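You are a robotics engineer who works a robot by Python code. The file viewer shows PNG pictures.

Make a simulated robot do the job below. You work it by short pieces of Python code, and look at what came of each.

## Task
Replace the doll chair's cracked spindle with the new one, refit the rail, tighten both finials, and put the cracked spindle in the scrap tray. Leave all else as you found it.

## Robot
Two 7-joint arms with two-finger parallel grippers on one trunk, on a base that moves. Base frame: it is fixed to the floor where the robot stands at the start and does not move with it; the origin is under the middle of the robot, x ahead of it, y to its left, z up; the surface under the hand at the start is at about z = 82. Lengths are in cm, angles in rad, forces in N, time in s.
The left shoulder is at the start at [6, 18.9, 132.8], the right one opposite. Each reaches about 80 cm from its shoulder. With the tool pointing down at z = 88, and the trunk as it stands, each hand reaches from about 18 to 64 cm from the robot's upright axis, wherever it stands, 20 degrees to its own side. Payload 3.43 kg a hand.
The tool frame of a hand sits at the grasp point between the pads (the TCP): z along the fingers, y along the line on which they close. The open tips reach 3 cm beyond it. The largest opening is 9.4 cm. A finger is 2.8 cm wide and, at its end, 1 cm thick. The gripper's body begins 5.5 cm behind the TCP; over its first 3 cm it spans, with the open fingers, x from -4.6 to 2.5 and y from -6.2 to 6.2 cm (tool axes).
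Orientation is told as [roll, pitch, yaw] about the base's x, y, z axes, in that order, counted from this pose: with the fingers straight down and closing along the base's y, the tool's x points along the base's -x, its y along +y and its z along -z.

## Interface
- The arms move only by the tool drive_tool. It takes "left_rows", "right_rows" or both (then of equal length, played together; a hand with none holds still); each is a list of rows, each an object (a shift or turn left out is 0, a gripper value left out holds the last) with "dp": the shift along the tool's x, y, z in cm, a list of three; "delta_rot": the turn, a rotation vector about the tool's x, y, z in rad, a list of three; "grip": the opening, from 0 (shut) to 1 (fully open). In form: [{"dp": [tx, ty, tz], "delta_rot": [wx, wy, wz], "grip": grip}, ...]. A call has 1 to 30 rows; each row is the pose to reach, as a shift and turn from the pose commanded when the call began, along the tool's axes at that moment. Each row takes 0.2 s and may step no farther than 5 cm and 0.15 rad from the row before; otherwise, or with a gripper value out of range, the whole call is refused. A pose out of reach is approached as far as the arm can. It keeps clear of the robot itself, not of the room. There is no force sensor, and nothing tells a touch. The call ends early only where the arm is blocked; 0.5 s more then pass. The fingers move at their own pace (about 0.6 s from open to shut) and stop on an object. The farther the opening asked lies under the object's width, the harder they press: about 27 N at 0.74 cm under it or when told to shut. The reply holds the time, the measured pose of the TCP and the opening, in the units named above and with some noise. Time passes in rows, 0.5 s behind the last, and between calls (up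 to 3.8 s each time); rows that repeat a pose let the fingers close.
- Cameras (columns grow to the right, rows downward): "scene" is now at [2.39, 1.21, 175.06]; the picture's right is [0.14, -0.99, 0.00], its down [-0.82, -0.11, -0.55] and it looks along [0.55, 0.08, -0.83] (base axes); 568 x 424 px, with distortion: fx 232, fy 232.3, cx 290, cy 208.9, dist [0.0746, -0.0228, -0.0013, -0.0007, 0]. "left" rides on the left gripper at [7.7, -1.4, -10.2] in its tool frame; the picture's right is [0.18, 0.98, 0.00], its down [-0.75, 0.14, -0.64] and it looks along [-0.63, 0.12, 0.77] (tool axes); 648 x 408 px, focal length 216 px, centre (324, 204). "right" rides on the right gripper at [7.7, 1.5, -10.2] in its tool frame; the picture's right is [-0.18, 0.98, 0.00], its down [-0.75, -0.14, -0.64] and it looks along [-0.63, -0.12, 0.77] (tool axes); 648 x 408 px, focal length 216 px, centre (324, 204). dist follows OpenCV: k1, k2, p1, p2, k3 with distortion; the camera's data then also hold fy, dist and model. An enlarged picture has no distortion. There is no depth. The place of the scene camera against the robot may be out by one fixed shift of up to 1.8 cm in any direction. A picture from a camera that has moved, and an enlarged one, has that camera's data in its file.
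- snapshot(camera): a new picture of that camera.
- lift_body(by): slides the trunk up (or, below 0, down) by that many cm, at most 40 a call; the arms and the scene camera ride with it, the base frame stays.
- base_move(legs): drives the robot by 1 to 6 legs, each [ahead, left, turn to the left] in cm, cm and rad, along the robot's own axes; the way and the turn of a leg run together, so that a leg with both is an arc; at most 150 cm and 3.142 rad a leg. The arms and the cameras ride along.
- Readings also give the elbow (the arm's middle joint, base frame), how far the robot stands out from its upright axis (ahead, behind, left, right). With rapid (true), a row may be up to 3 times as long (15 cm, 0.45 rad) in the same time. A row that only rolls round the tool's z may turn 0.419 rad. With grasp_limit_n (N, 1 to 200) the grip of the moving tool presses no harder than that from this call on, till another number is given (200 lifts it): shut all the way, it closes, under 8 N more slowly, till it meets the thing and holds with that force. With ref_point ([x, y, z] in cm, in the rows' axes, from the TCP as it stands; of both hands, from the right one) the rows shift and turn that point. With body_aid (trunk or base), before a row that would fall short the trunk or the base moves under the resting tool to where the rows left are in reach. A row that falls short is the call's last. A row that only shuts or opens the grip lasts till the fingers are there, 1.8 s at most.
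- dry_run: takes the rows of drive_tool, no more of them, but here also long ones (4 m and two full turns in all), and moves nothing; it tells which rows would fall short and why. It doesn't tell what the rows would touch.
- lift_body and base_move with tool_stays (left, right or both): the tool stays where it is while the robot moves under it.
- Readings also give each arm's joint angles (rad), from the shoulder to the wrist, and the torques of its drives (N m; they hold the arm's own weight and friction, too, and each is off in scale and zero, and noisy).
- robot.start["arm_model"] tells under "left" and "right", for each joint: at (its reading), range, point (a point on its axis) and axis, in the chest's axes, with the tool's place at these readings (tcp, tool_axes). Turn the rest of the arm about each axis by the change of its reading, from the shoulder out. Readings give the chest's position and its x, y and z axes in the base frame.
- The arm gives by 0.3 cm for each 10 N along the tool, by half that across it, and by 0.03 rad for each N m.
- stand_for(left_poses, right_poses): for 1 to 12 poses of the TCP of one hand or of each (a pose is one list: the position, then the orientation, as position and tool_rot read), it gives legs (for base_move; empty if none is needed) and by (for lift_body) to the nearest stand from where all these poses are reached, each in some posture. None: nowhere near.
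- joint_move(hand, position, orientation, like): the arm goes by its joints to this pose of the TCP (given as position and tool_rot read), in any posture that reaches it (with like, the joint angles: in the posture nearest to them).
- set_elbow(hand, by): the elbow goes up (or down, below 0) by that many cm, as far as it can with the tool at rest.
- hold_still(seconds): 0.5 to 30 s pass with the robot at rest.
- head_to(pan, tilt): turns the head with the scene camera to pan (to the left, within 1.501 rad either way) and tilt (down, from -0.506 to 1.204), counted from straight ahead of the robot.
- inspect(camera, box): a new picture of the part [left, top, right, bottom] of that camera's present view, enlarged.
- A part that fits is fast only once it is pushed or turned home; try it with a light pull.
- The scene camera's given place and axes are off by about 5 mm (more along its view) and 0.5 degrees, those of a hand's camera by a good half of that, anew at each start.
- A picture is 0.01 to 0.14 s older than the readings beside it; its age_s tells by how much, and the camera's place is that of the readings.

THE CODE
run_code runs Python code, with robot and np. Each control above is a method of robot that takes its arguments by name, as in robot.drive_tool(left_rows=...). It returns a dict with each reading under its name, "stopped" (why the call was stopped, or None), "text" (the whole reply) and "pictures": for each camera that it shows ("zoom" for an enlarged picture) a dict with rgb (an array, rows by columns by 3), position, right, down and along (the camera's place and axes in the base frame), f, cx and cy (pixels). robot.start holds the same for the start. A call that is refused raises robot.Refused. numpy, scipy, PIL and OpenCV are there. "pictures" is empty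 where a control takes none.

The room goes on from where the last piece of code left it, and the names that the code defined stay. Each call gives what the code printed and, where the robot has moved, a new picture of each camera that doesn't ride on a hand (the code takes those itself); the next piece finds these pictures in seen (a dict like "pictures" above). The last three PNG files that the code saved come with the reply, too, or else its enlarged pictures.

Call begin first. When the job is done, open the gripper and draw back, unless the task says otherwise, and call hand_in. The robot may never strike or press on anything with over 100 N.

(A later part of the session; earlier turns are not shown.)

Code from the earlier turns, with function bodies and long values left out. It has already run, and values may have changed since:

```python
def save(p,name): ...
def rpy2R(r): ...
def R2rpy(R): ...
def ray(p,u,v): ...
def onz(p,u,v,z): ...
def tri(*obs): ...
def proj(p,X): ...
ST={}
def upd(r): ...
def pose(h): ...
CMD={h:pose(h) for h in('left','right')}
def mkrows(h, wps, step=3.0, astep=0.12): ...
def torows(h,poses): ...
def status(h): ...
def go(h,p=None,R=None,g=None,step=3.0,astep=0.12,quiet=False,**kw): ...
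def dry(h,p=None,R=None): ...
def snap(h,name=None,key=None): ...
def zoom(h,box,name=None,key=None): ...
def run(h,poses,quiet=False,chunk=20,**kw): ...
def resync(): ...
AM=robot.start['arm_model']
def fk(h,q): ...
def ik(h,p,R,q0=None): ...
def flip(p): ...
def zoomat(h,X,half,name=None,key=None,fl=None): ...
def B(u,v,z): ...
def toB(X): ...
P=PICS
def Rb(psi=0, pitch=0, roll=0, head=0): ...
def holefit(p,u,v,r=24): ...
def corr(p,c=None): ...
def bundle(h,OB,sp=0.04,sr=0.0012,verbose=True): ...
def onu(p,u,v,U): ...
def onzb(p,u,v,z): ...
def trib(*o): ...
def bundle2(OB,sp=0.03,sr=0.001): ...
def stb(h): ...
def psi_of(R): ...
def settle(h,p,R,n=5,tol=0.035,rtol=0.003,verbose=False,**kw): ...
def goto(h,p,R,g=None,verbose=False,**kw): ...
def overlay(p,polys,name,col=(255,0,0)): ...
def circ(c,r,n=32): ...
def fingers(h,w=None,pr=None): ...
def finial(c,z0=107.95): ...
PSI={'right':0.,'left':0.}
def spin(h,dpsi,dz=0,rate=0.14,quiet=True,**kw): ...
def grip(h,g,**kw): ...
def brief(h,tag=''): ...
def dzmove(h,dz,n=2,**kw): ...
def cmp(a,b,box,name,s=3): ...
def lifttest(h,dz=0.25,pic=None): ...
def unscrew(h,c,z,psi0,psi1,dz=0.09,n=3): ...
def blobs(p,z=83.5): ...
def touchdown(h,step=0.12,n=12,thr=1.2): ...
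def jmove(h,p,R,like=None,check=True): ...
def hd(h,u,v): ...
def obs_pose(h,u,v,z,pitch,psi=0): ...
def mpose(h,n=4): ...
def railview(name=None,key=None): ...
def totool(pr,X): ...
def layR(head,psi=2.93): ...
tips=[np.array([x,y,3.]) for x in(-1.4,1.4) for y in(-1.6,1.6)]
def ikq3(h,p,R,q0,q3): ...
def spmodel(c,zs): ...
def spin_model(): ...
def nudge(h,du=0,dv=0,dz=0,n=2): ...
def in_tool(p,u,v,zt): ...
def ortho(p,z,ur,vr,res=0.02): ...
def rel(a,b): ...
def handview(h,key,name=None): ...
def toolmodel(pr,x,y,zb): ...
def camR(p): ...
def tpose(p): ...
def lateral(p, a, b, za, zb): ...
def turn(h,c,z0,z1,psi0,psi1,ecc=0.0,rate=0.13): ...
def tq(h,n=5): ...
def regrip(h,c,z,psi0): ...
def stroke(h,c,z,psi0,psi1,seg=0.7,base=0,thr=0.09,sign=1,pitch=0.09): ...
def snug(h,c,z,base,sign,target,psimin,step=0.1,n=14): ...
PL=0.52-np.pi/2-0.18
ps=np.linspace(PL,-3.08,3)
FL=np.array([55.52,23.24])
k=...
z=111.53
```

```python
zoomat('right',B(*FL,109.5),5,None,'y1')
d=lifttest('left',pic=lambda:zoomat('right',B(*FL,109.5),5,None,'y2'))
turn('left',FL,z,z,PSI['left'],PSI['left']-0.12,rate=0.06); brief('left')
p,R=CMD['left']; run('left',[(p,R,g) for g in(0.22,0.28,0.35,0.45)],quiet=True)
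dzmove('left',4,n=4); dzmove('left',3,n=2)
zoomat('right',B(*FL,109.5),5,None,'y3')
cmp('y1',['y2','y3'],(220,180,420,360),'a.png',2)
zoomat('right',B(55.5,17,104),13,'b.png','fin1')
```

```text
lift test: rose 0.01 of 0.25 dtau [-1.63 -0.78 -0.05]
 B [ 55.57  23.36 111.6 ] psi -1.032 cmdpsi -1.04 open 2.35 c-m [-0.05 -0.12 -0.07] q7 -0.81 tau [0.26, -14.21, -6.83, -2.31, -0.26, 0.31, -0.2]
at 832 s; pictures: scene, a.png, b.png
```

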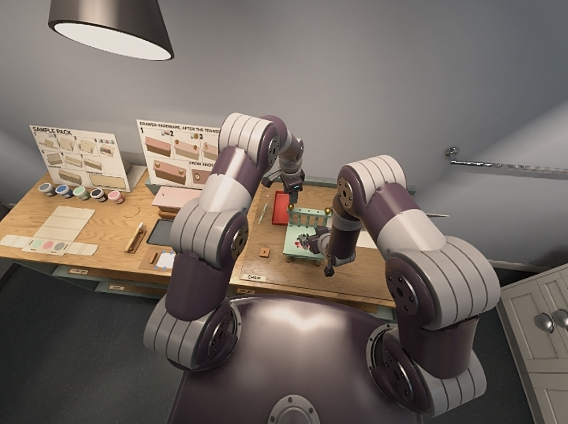

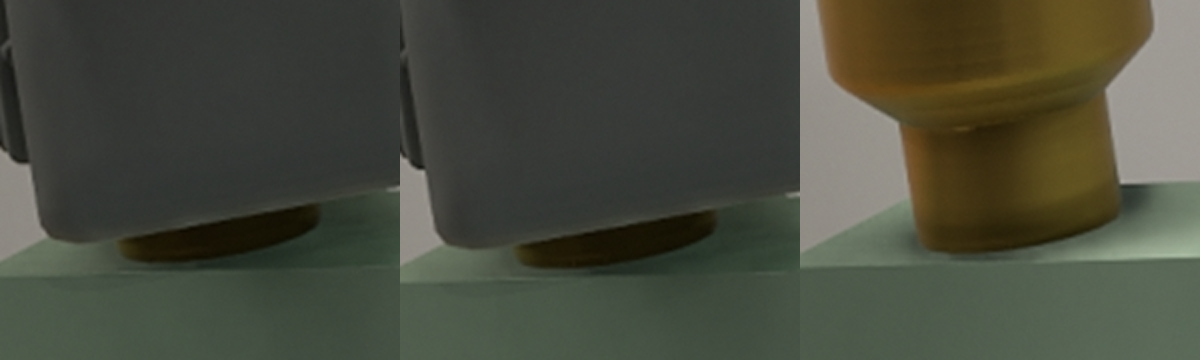

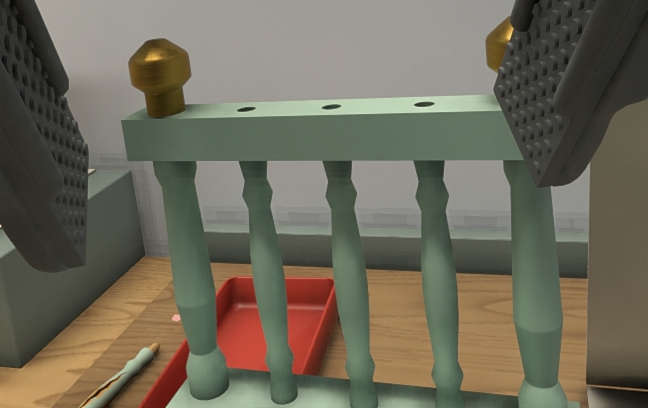

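```python
go('left',B(53,37,119),Rb(PSI['left']),quiet=True)
p_,R_=obs_pose('right',43,8,118,-0.7); go('right',p_,R_,step=1.5,quiet=True)
jmove('right',B(49,6,121),Rb(0),like=[-0.25,0.75,0,1.9,0,0.55,0.25]); PSI['right']=0
FR=np.array([55.56,8.86])
go('right',B(*FR,116),Rb(0),g=0.45,quiet=True)
zoomat('right',B(*FR,110),6,None,'v9'); overlay(P['v9'],fingers('right',pr=tpose(P['v9']))+finial(FR),'a.png')
z=111.55
go('right',B(*FR,z),Rb(0),step=1,quiet=True); brief('right')
p,R=CMD['right']; run('right',[(p,R,g) for g in(0.36,0.3,0.27)],quiet=True); grip('right',0.0); b=tq('right',4); print(b)
for i in range(5):
    a=PSI['right']; turn('right',FR,z,z,a,a-0.12,rate=0.06)
    p,R=pose('right'); t=ST['right_joint torques'][6]+0.1; print('psi %.2f lag %.3f tau7 %.2f'%(PSI['right'],psi_of(R)-PSI['right'],t),np.round(toB(p),2),ST['right_opening'],ST['right_joint torques'][:4])
    if t>0.26: break
p,R=CMD['right']; run('right',[(p,R,g) for g in(0.22,0.28,0.35,0.45)],quiet=True)
dzmove('right',4,n=4); dzmove('right',4,n=2)
zoomat('right',B(55.5,12,108),9,'b.png')
```

```text
q [-0.25   0.776 -0.025  1.832 -0.001  0.558  0.249] 5.01812495716595e-07 
 [[ 42.863   7.871 118.433]
 [ 44.903   7.783 117.736]
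 [ 46.545   7.526 117.635]
 [ 47.778   7.127 118.146]
 [ 48.595   6.61  119.271]
 [ 49.      6.    121.   ]]
right B [ 48.918   6.039 121.46 ] tilt(u,v) [-0.001 -0.003] psi -0.004 open 9.38 cmd-meas [ 0.082 -0.039 -0.46 ] q [-0.251, 0.675, 0.136, 1.754, -0.003, 0.578, 0.255] tau [1.15, -13.03, -9.11, -3.79, 0.13, 0.01, -0.13]
 B [ 55.69   8.77 111.99] psi -0.004 cmdpsi -0.0 open 4.24 c-m [-0.13  0.09 -0.44] q7 0.278 tau [0.49, -16.9, -9.65, -3.39, 0.14, -0.08, -0.09]
(np.float64(-0.06), np.float64(0.007071067811865477))
psi -0.12 lag 0.010 tau7 0.18 [ 55.57   8.88 111.97] 2.3 [0.64, -16.27, -10.34, -4.14]
psi -0.24 lag 0.001 tau7 0.16 [ 55.61   8.83 112.  ] 2.35 [1.22, -18.86, -11.2, -4.3]
psi -0.36 lag 0.002 tau7 0.27 [ 55.59   8.7  111.98] 2.35 [1.77, -19.59, -11.54, -4.51]
at 852 s; pictures: scene, a.png, b.png
```

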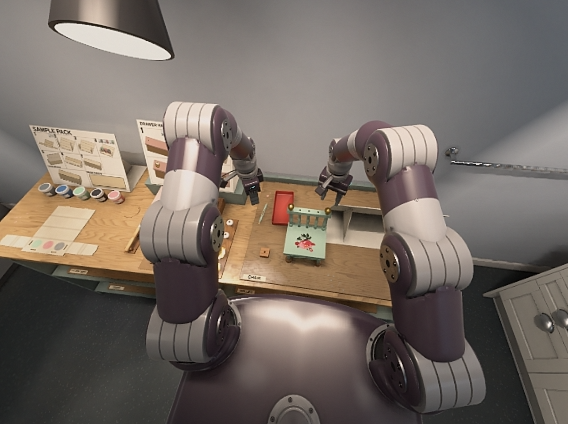

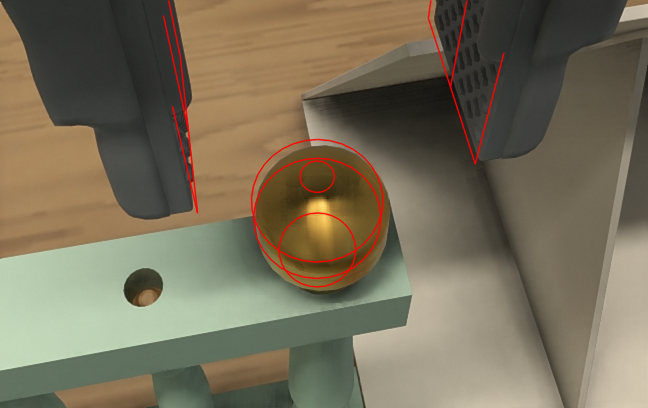

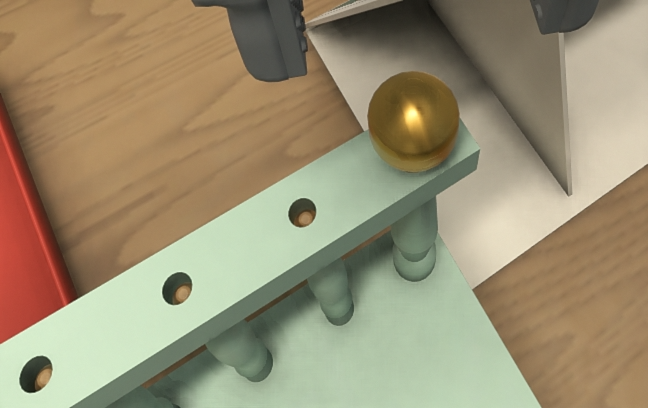

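```python
go('right',B(44,-8,122),Rb(0),g=1.0,quiet=True); PSI['right']=0
spin('left',2.9-PSI['left'],rate=0.35,chunk=7)
go('left',B(57,38.5,110),Rb(2.9,0,head=0.1),g=0.3,quiet=True)
r=upd(robot.lift_body(by=-12,tool_stays='both')); print(r['stopped'],ST['chest position']); resync()
SH={h:toB(np.array(ST['chest position'])+np.array(ST['chest axes']).T@np.array(AM[h]['point'][1])) for h in CMD}
Rl=Rb(2.92,-0.2,head=hd('left',62,39.6)); Rt=Rb(2.95,-0.2,head=hd('left',65.8,30))
print(ikq3('left',B(61.8,39.6,86.4),Rl,ST['left_joint angles'],0.15)); print(ikq3('left',B(65.8,30,86.8),Rt,ST['left_joint angles'],0.15)); print(ikq3('left',B(65.8,30,92),Rt,ST['left_joint angles'],0.15))
go('left',B(61.8,39.6,95),Rl,astep=0.05,step=1.5,quiet=True); stb('left')
p=zoomat('left',B(66,39,83.7),12,'a.png','k7')
```

```text
None [5.23, 14.07, 130.28]
(array([0.114, 1.494, 0.15 , 0.899, 0.001, 0.397, 2.919]), np.float64(5.269999887659319e-06))
(array([-0.061,  1.659,  0.149,  0.466,  0.   ,  0.666,  2.95 ]), np.float64(2.9754095683925308e-05))
(array([-0.061,  1.44 ,  0.15 ,  0.757,  0.   ,  0.594,  2.95 ]), np.float64(9.582616008196395e-06))
left B [61.742 39.877 95.1  ] tilt(u,v) [0.197 0.025] psi 3.036 open 2.84 cmd-meas [ 0.058 -0.277 -0.1  ] q [0.12, 1.152, 0.291, 1.079, 0.003, 0.421, 2.911] tau [0.3, -17.07, -8.87, -4.08, 0.02, -0.37, 0.01]
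at 867 s; pictures: scene, a.png
```

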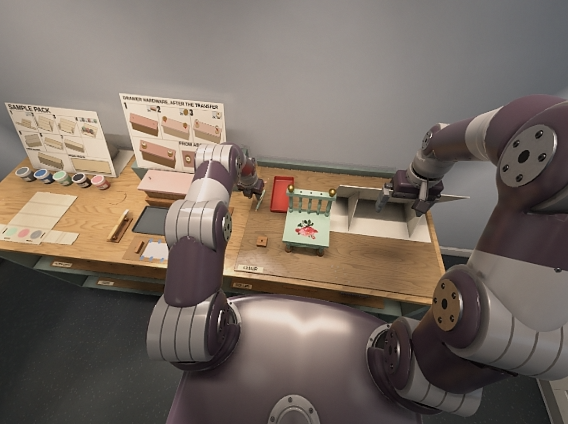

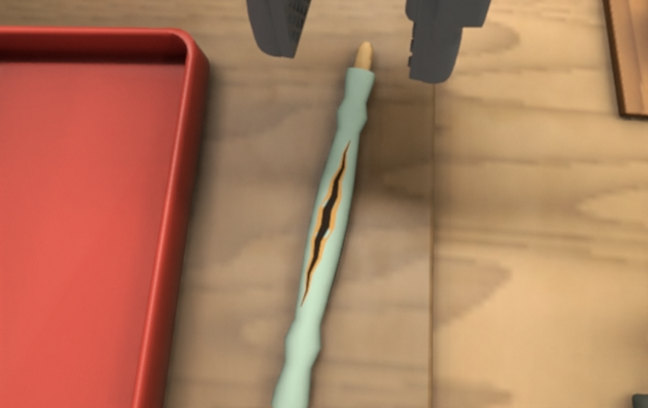

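```python
p=P['k7']
tip=onzb(p,366,43,83.7); col=onzb(p,360,71,83.7); bead=onzb(p,353,115,83.7); b2=onzb(p,302,348,83.7); print(tip,col,bead,b2)
gp=(col+bead)/2+np.array([0.1,0,0])
tipc=toB(Rl[:,2]*2.7)
low=min((Rl@t)[2] for t in tips)
T=np.array([gp[0]-tipc[0],gp[1]-tipc[1],83.05-low+0.12]); print(T)
go('left',B(T[0],T[1],T[2]+2.2),Rl,step=1.5,quiet=True); settle('left',B(T[0],T[1],T[2]+2.2),Rl,n=2,tol=0.1,rtol=0.01); brief('left')
nudge('left',0,0,-1.6,n=4)
for i in range(8):
    if pose('left')[0][2]<T[2]+0.05 or ST['left_joint torques'][1]>-15.3: break
    nudge('left',0,0,-0.15)
snap('left',None,'k8')
p,R=CMD['left']; run('left',[(p,R,g) for g in(0.25,0.2,0.16,0.13)],quiet=True); grip('left',0.0); brief('left')
GS=pose('left')
dzmove('left',1.5,n=4); dzmove('left',4,n=4); brief('left')
snap('left',None,'k9'); cmp('k8',['k9'],(200,0,500,230),'a.png',2)
zoomat('scene',B(66,35,88),14,'b.png')
```

```text
[60.088 40.098 83.7  ] [61.308 39.935 83.7  ] [63.103 39.789 83.7  ] [70.805 38.706 83.7  ]
[61.772 39.802 86.451]
 B [61.78 39.75 88.62] psi 3.036 cmdpsi 3.037 open 2.84 c-m [ 0.09 -0.05 -0.1 ] q7 2.915 tau [0.21, -17.38, -8.45, -3.78, 0.02, -0.39, 0.03]
 B [61.81 39.91 87.13] psi 3.036 cmdpsi 3.037 open 2.84 c-m [ 0.06 -0.21 -0.21] q7 2.913 tau [0.54, -17.36, -8.53, -3.89, 0.04, -0.39, -0.02]
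 B [62.06 39.81 87.  ] psi 3.035 cmdpsi 3.037 open 2.84 c-m [-0.19 -0.11 -0.23] q7 2.913 tau [0.34, -17.23, -8.43, -3.82, 0.03, -0.39, -0.01]
 B [61.89 39.7  86.82] psi 3.036 cmdpsi 3.037 open 2.84 c-m [-0.03 -0.   -0.2 ] q7 2.916 tau [0.12, -16.67, -8.72, -4.27, -0.03, -0.27, 0.02]
 B [61.87 39.8  86.65] psi 3.036 cmdpsi 3.037 open 2.84 c-m [ 0.   -0.1  -0.18] q7 2.916 tau [0.38, -17.38, -8.42, -4.18, 0.04, -0.39, -0.02]
 B [61.86 39.93 86.43] psi 3.036 cmdpsi 3.037 open 2.91 c-m [ 0.   -0.23 -0.11] q7 2.909 tau [1.7, -15.56, -8.28, -4.04, -0.17, -0.36, -0.03]
 B [61.84 39.9  86.4 ] psi 3.038 cmdpsi 3.037 open 1.11 c-m [ 0.03 -0.21 -0.08] q7 2.922 tau [0.27, -16.74, -8.61, -4.17, 0.04, -0.34, 0.01]
 B [61.93 39.81 92.05] psi 3.039 cmdpsi 3.037 open 1.11 c-m [-0.06 -0.11 -0.23] q7 2.922 tau [0.39, -17.04, -8.59, -3.98, 0.04, -0.35, -0.02]
at 877 s; pictures: scene, a.png, b.png
```

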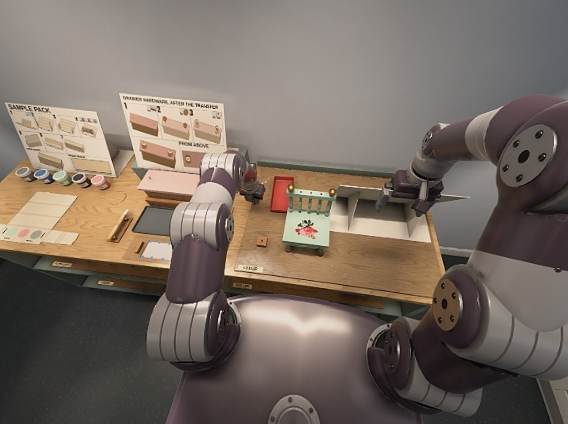

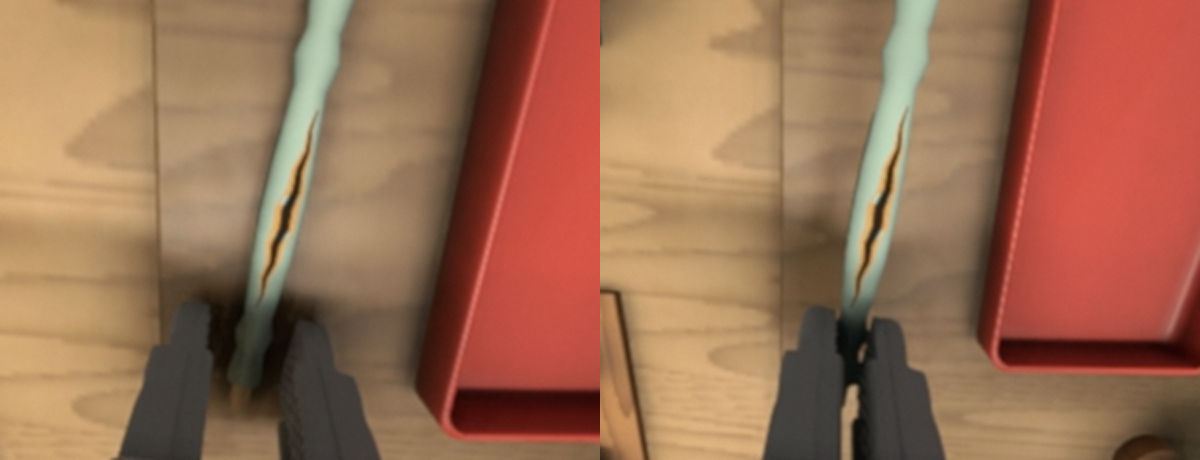

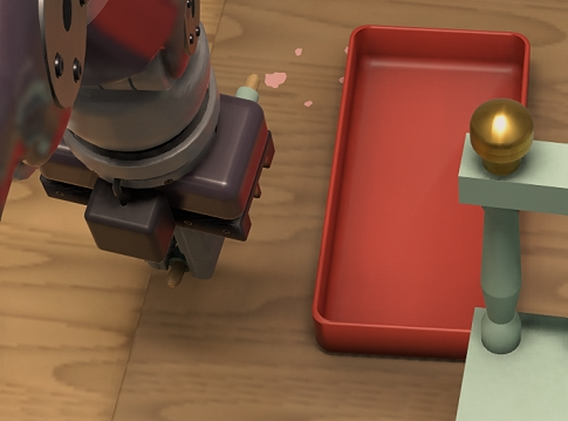

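```python
go('left',B(65.8,35,92.5),Rb(2.94,-0.2,head=hd('left',65.8,35)),step=1.2,quiet=True)
Rt=Rb(2.95,-0.2,head=hd('left',65.8,30.6))
go('left',B(65.8,30.6,92.5),Rt,step=1.0,quiet=True); stb('left')
snap('left','a.png')
zoomat('scene',B(58,27,108),18,'b.png')
zoomat('right',B(58,26,106),18,'c.png')
```

```text
left B [65.84 30.54 92.54] tilt(u,v) [ 0.196 -0.007] psi 2.91 open 1.11 cmd-meas [-0.04  0.06 -0.04] q [-0.051, 1.403, 0.161, 0.794, -0.007, 0.585, 2.964] tau [0.12, -17.32, -9.49, -4.79, -0.07, -0.27, 0.03]
at 880 s; pictures: scene, a.png, b.png, c.png
```

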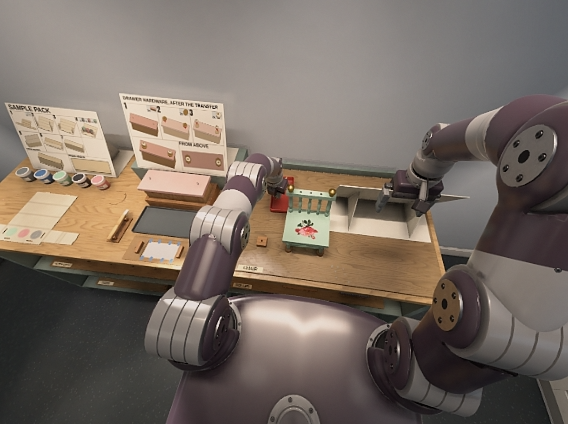

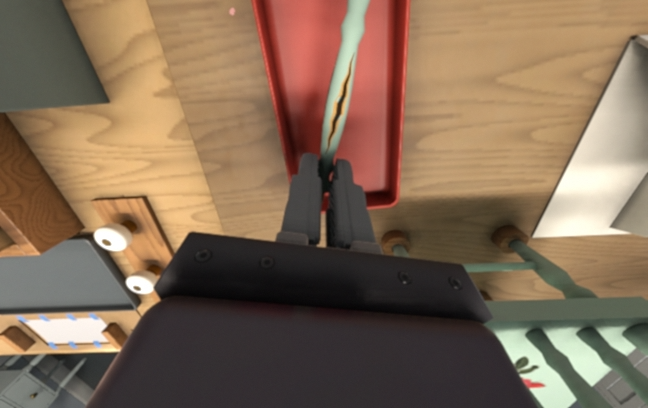

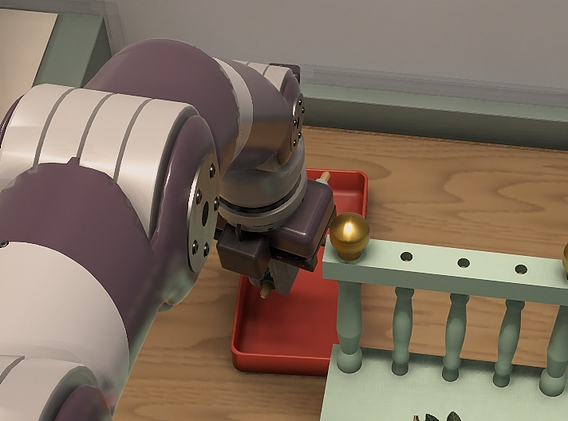

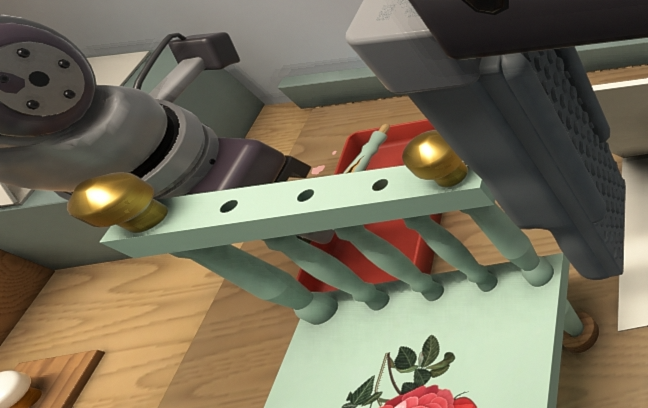

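```python
Rt=Rb(2.95,-0.2,head=hd('left',65.8,30.1))
go('left',B(65.8,30.1,89.5),Rt,step=0.8,quiet=True); brief('left')
go('left',B(65.8,30.1,87.5),Rt,step=0.6,quiet=True); brief('left')
zoomat('scene',B(58,27,104),18,'b.png')
base=ST['left_joint torques'][1]
for i in range(8):
    nudge('left',0,0,-0.15)
    if pose('left')[0][2]<86.6 or ST['left_joint torques'][1]>base+1.6: break
snap('left','a.png')
```

```text
B [65.83 30.13 89.59] psi 2.894 cmdpsi 2.893 open 1.11 c-m [-0.03 -0.03 -0.09] q7 2.957 tau [0.29, -18.1, -9.13, -4.49, 0.04, -0.4, 0.0]
 B [65.84 30.25 87.54] psi 2.892 cmdpsi 2.893 open 1.11 c-m [-0.04 -0.15 -0.04] q7 2.957 tau [0.32, -18.11, -9.01, -4.61, 0.03, -0.41, -0.01]
 B [65.87 30.3  87.5 ] psi 2.892 cmdpsi 2.893 open 1.11 c-m [-0.07 -0.2  -0.15] q7 2.955 tau [-0.23, -17.59, -9.3, -4.91, 0.0, -0.3, 0.04]
 B [65.8  30.11 87.36] psi 2.892 cmdpsi 2.893 open 1.11 c-m [ 0.   -0.01 -0.16] q7 2.957 tau [0.32, -18.05, -9.12, -4.66, 0.06, -0.31, -0.04]
 B [65.86 30.14 87.06] psi 2.892 cmdpsi 2.893 open 1.11 c-m [-0.06 -0.04 -0.01] q7 2.955 tau [0.49, -18.2, -9.08, -4.73, 0.05, -0.39, -0.02]
 B [65.95 30.19 87.03] psi 2.892 cmdpsi 2.893 open 1.11 c-m [-0.15 -0.09 -0.13] q7 2.957 tau [0.33, -18.0, -8.86, -4.54, 0.02, -0.39, 0.01]
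 B [65.7  30.16 86.94] psi 2.892 cmdpsi 2.893 open 1.11 c-m [ 0.1  -0.06 -0.19] q7 2.957 tau [0.49, -17.77, -9.15, -4.61, 0.04, -0.31, -0.02]
 B [65.7  30.2  86.91] psi 2.892 cmdpsi 2.893 open 1.11 c-m [ 0.1  -0.1  -0.31] q7 2.953 tau [0.95, -15.58, -8.29, -4.48, -0.17, -0.53, 0.03]
at 886 s; pictures: scene, b.png, a.png
```

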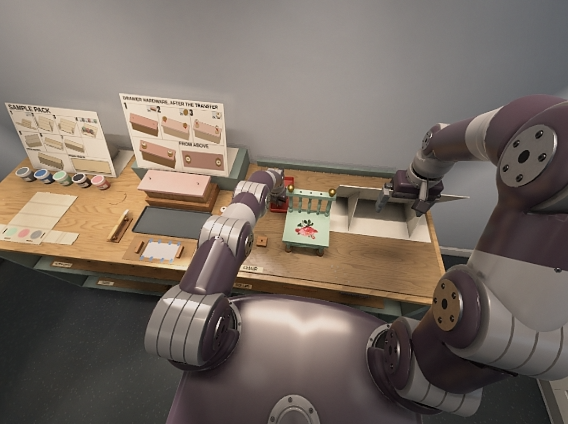

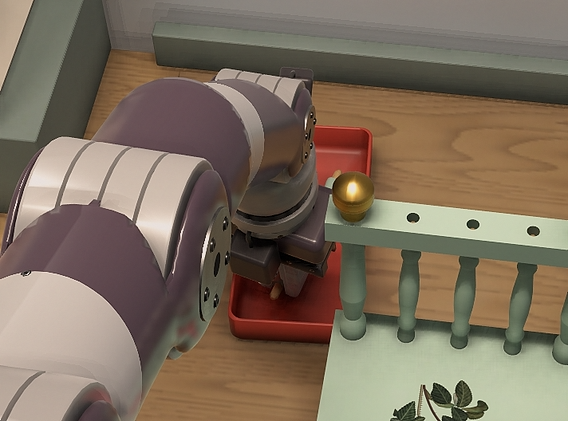

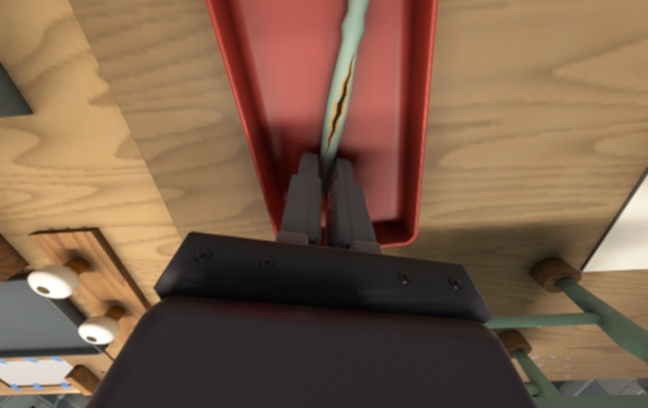

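```python
nudge('left',0,0,0.17)
p,R=CMD['left']; run('left',[(p,R,g) for g in(0.08,0.11,0.14,0.17,0.2)],quiet=True); upd(robot.hold_still(seconds=1.5)); brief('left')
dzmove('left',3,n=6); dzmove('left',3,n=3); brief('left')
snap('left','a.png')
go('left',B(65,35,97),Rb(2.93,-0.2,head=hd('left',65,35)),step=1.2,quiet=True)
go('left',B(63,36,108),Rb(2.9,-0.15,head=hd('left',63,36)),step=2,g=1.0,quiet=True); stb('left')
zoomat('left',B(71,29,83.7),14,'b.png','end1')
```

```text
B [65.8  30.24 86.97] psi 2.893 cmdpsi 2.893 open 1.11 c-m [-0.   -0.14 -0.2 ] q7 2.955 tau [0.07, -17.83, -9.24, -4.78, -0.01, -0.3, 0.04]
 B [65.79 30.27 87.  ] psi 2.895 cmdpsi 2.893 open 1.86 c-m [ 0.01 -0.17 -0.23] q7 2.941 tau [0.28, -17.51, -9.21, -4.83, 0.04, -0.3, 0.0]
 B [65.69 30.   92.92] psi 2.895 cmdpsi 2.893 open 1.86 c-m [ 0.11  0.1  -0.15] q7 2.944 tau [0.22, -16.83, -9.21, -4.67, 0.04, -0.25, 0.02]
left B [ 62.876  36.239 108.   ] tilt(u,v) [0.146 0.008] psi 2.946 open 9.39 cmd-meas [ 0.124 -0.239  0.   ] q [0.051, 0.915, 0.227, 1.138, 0.0, 0.714, 2.896] tau [0.26, -16.28, -9.97, -5.17, 0.0, -0.24, 0.03]
at 896 s; pictures: scene, a.png, b.png
```

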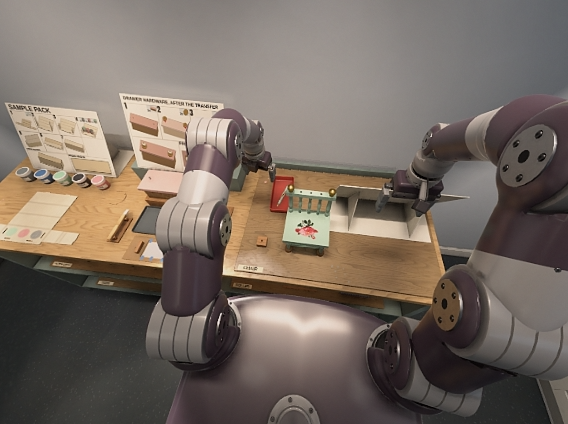

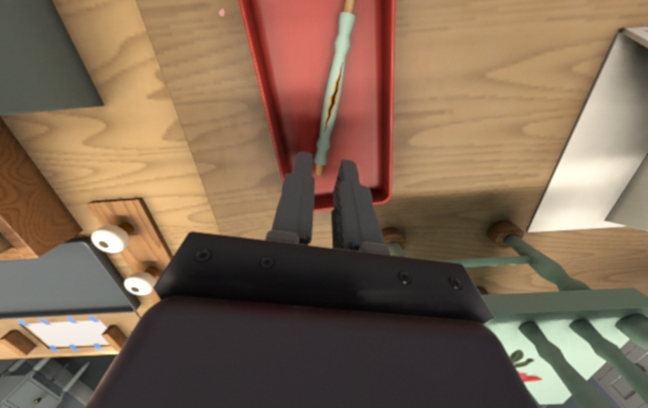

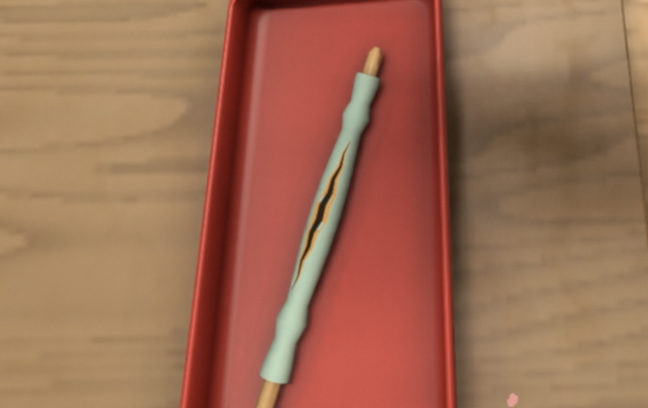

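```python
go('left',B(52,37,116),Rb(2.9,0,head=0.08),quiet=True); PSI['left']=2.98
spin('left',-2.98,rate=0.35,chunk=7)
go('left',B(40,40,120),Rb(0),quiet=True)
go('right',B(40,-12,120),Rb(0),quiet=True)
upd(robot.hold_still(seconds=3)); stb('left'); stb('right')
zoomat('scene',B(57,21,95),22,'a.png')
zoomat('scene',B(55.5,16,103),11,'b.png')
zoomat('left',B(52,16,97),20,'c.png')
```

```text
left B [ 39.918  40.028 119.93 ] tilt(u,v) [0. 0.] psi -0.001 open 9.39 cmd-meas [ 0.082 -0.028  0.07 ] q [0.206, 0.073, 0.403, 1.948, 0.0, 0.716, -0.201] tau [0.26, -7.99, -7.11, -4.31, 0.03, -0.01, -0.01]
right B [ 39.928 -11.943 120.11 ] tilt(u,v) [-0.     0.001] psi 0.002 open 9.39 cmd-meas [ 0.072 -0.057 -0.11 ] q [0.241, 0.175, 0.229, 2.037, 0.0, 0.7, -0.244] tau [0.58, -8.58, -7.78, -3.89, 0.14, -0.02, -0.09]
at 906 s; pictures: scene, a.png, b.png, c.png
```

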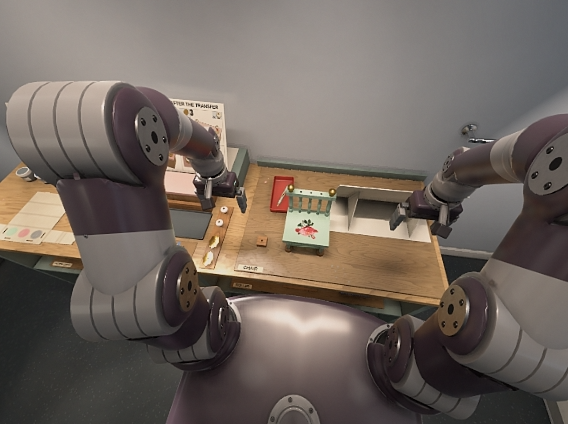

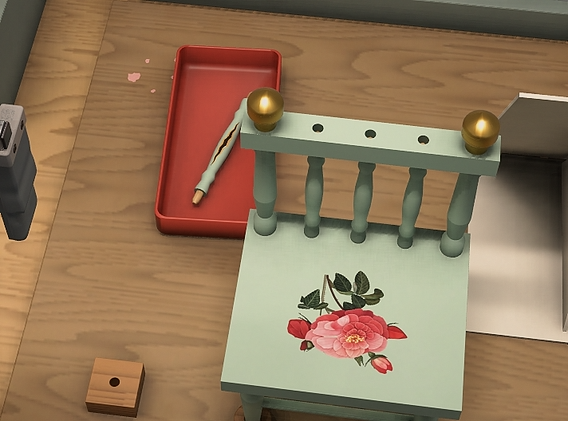

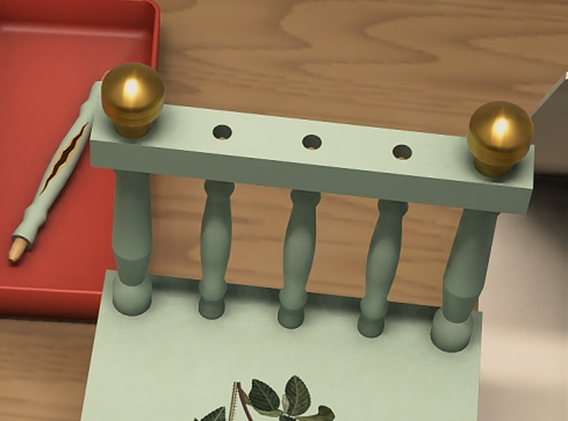

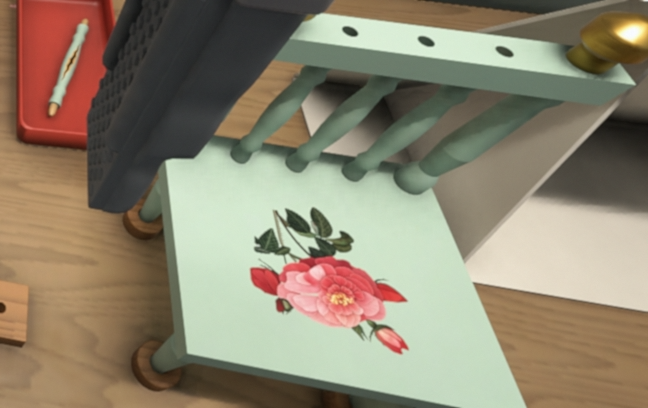

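Request:
hand_in()

```text
Handed in.
```

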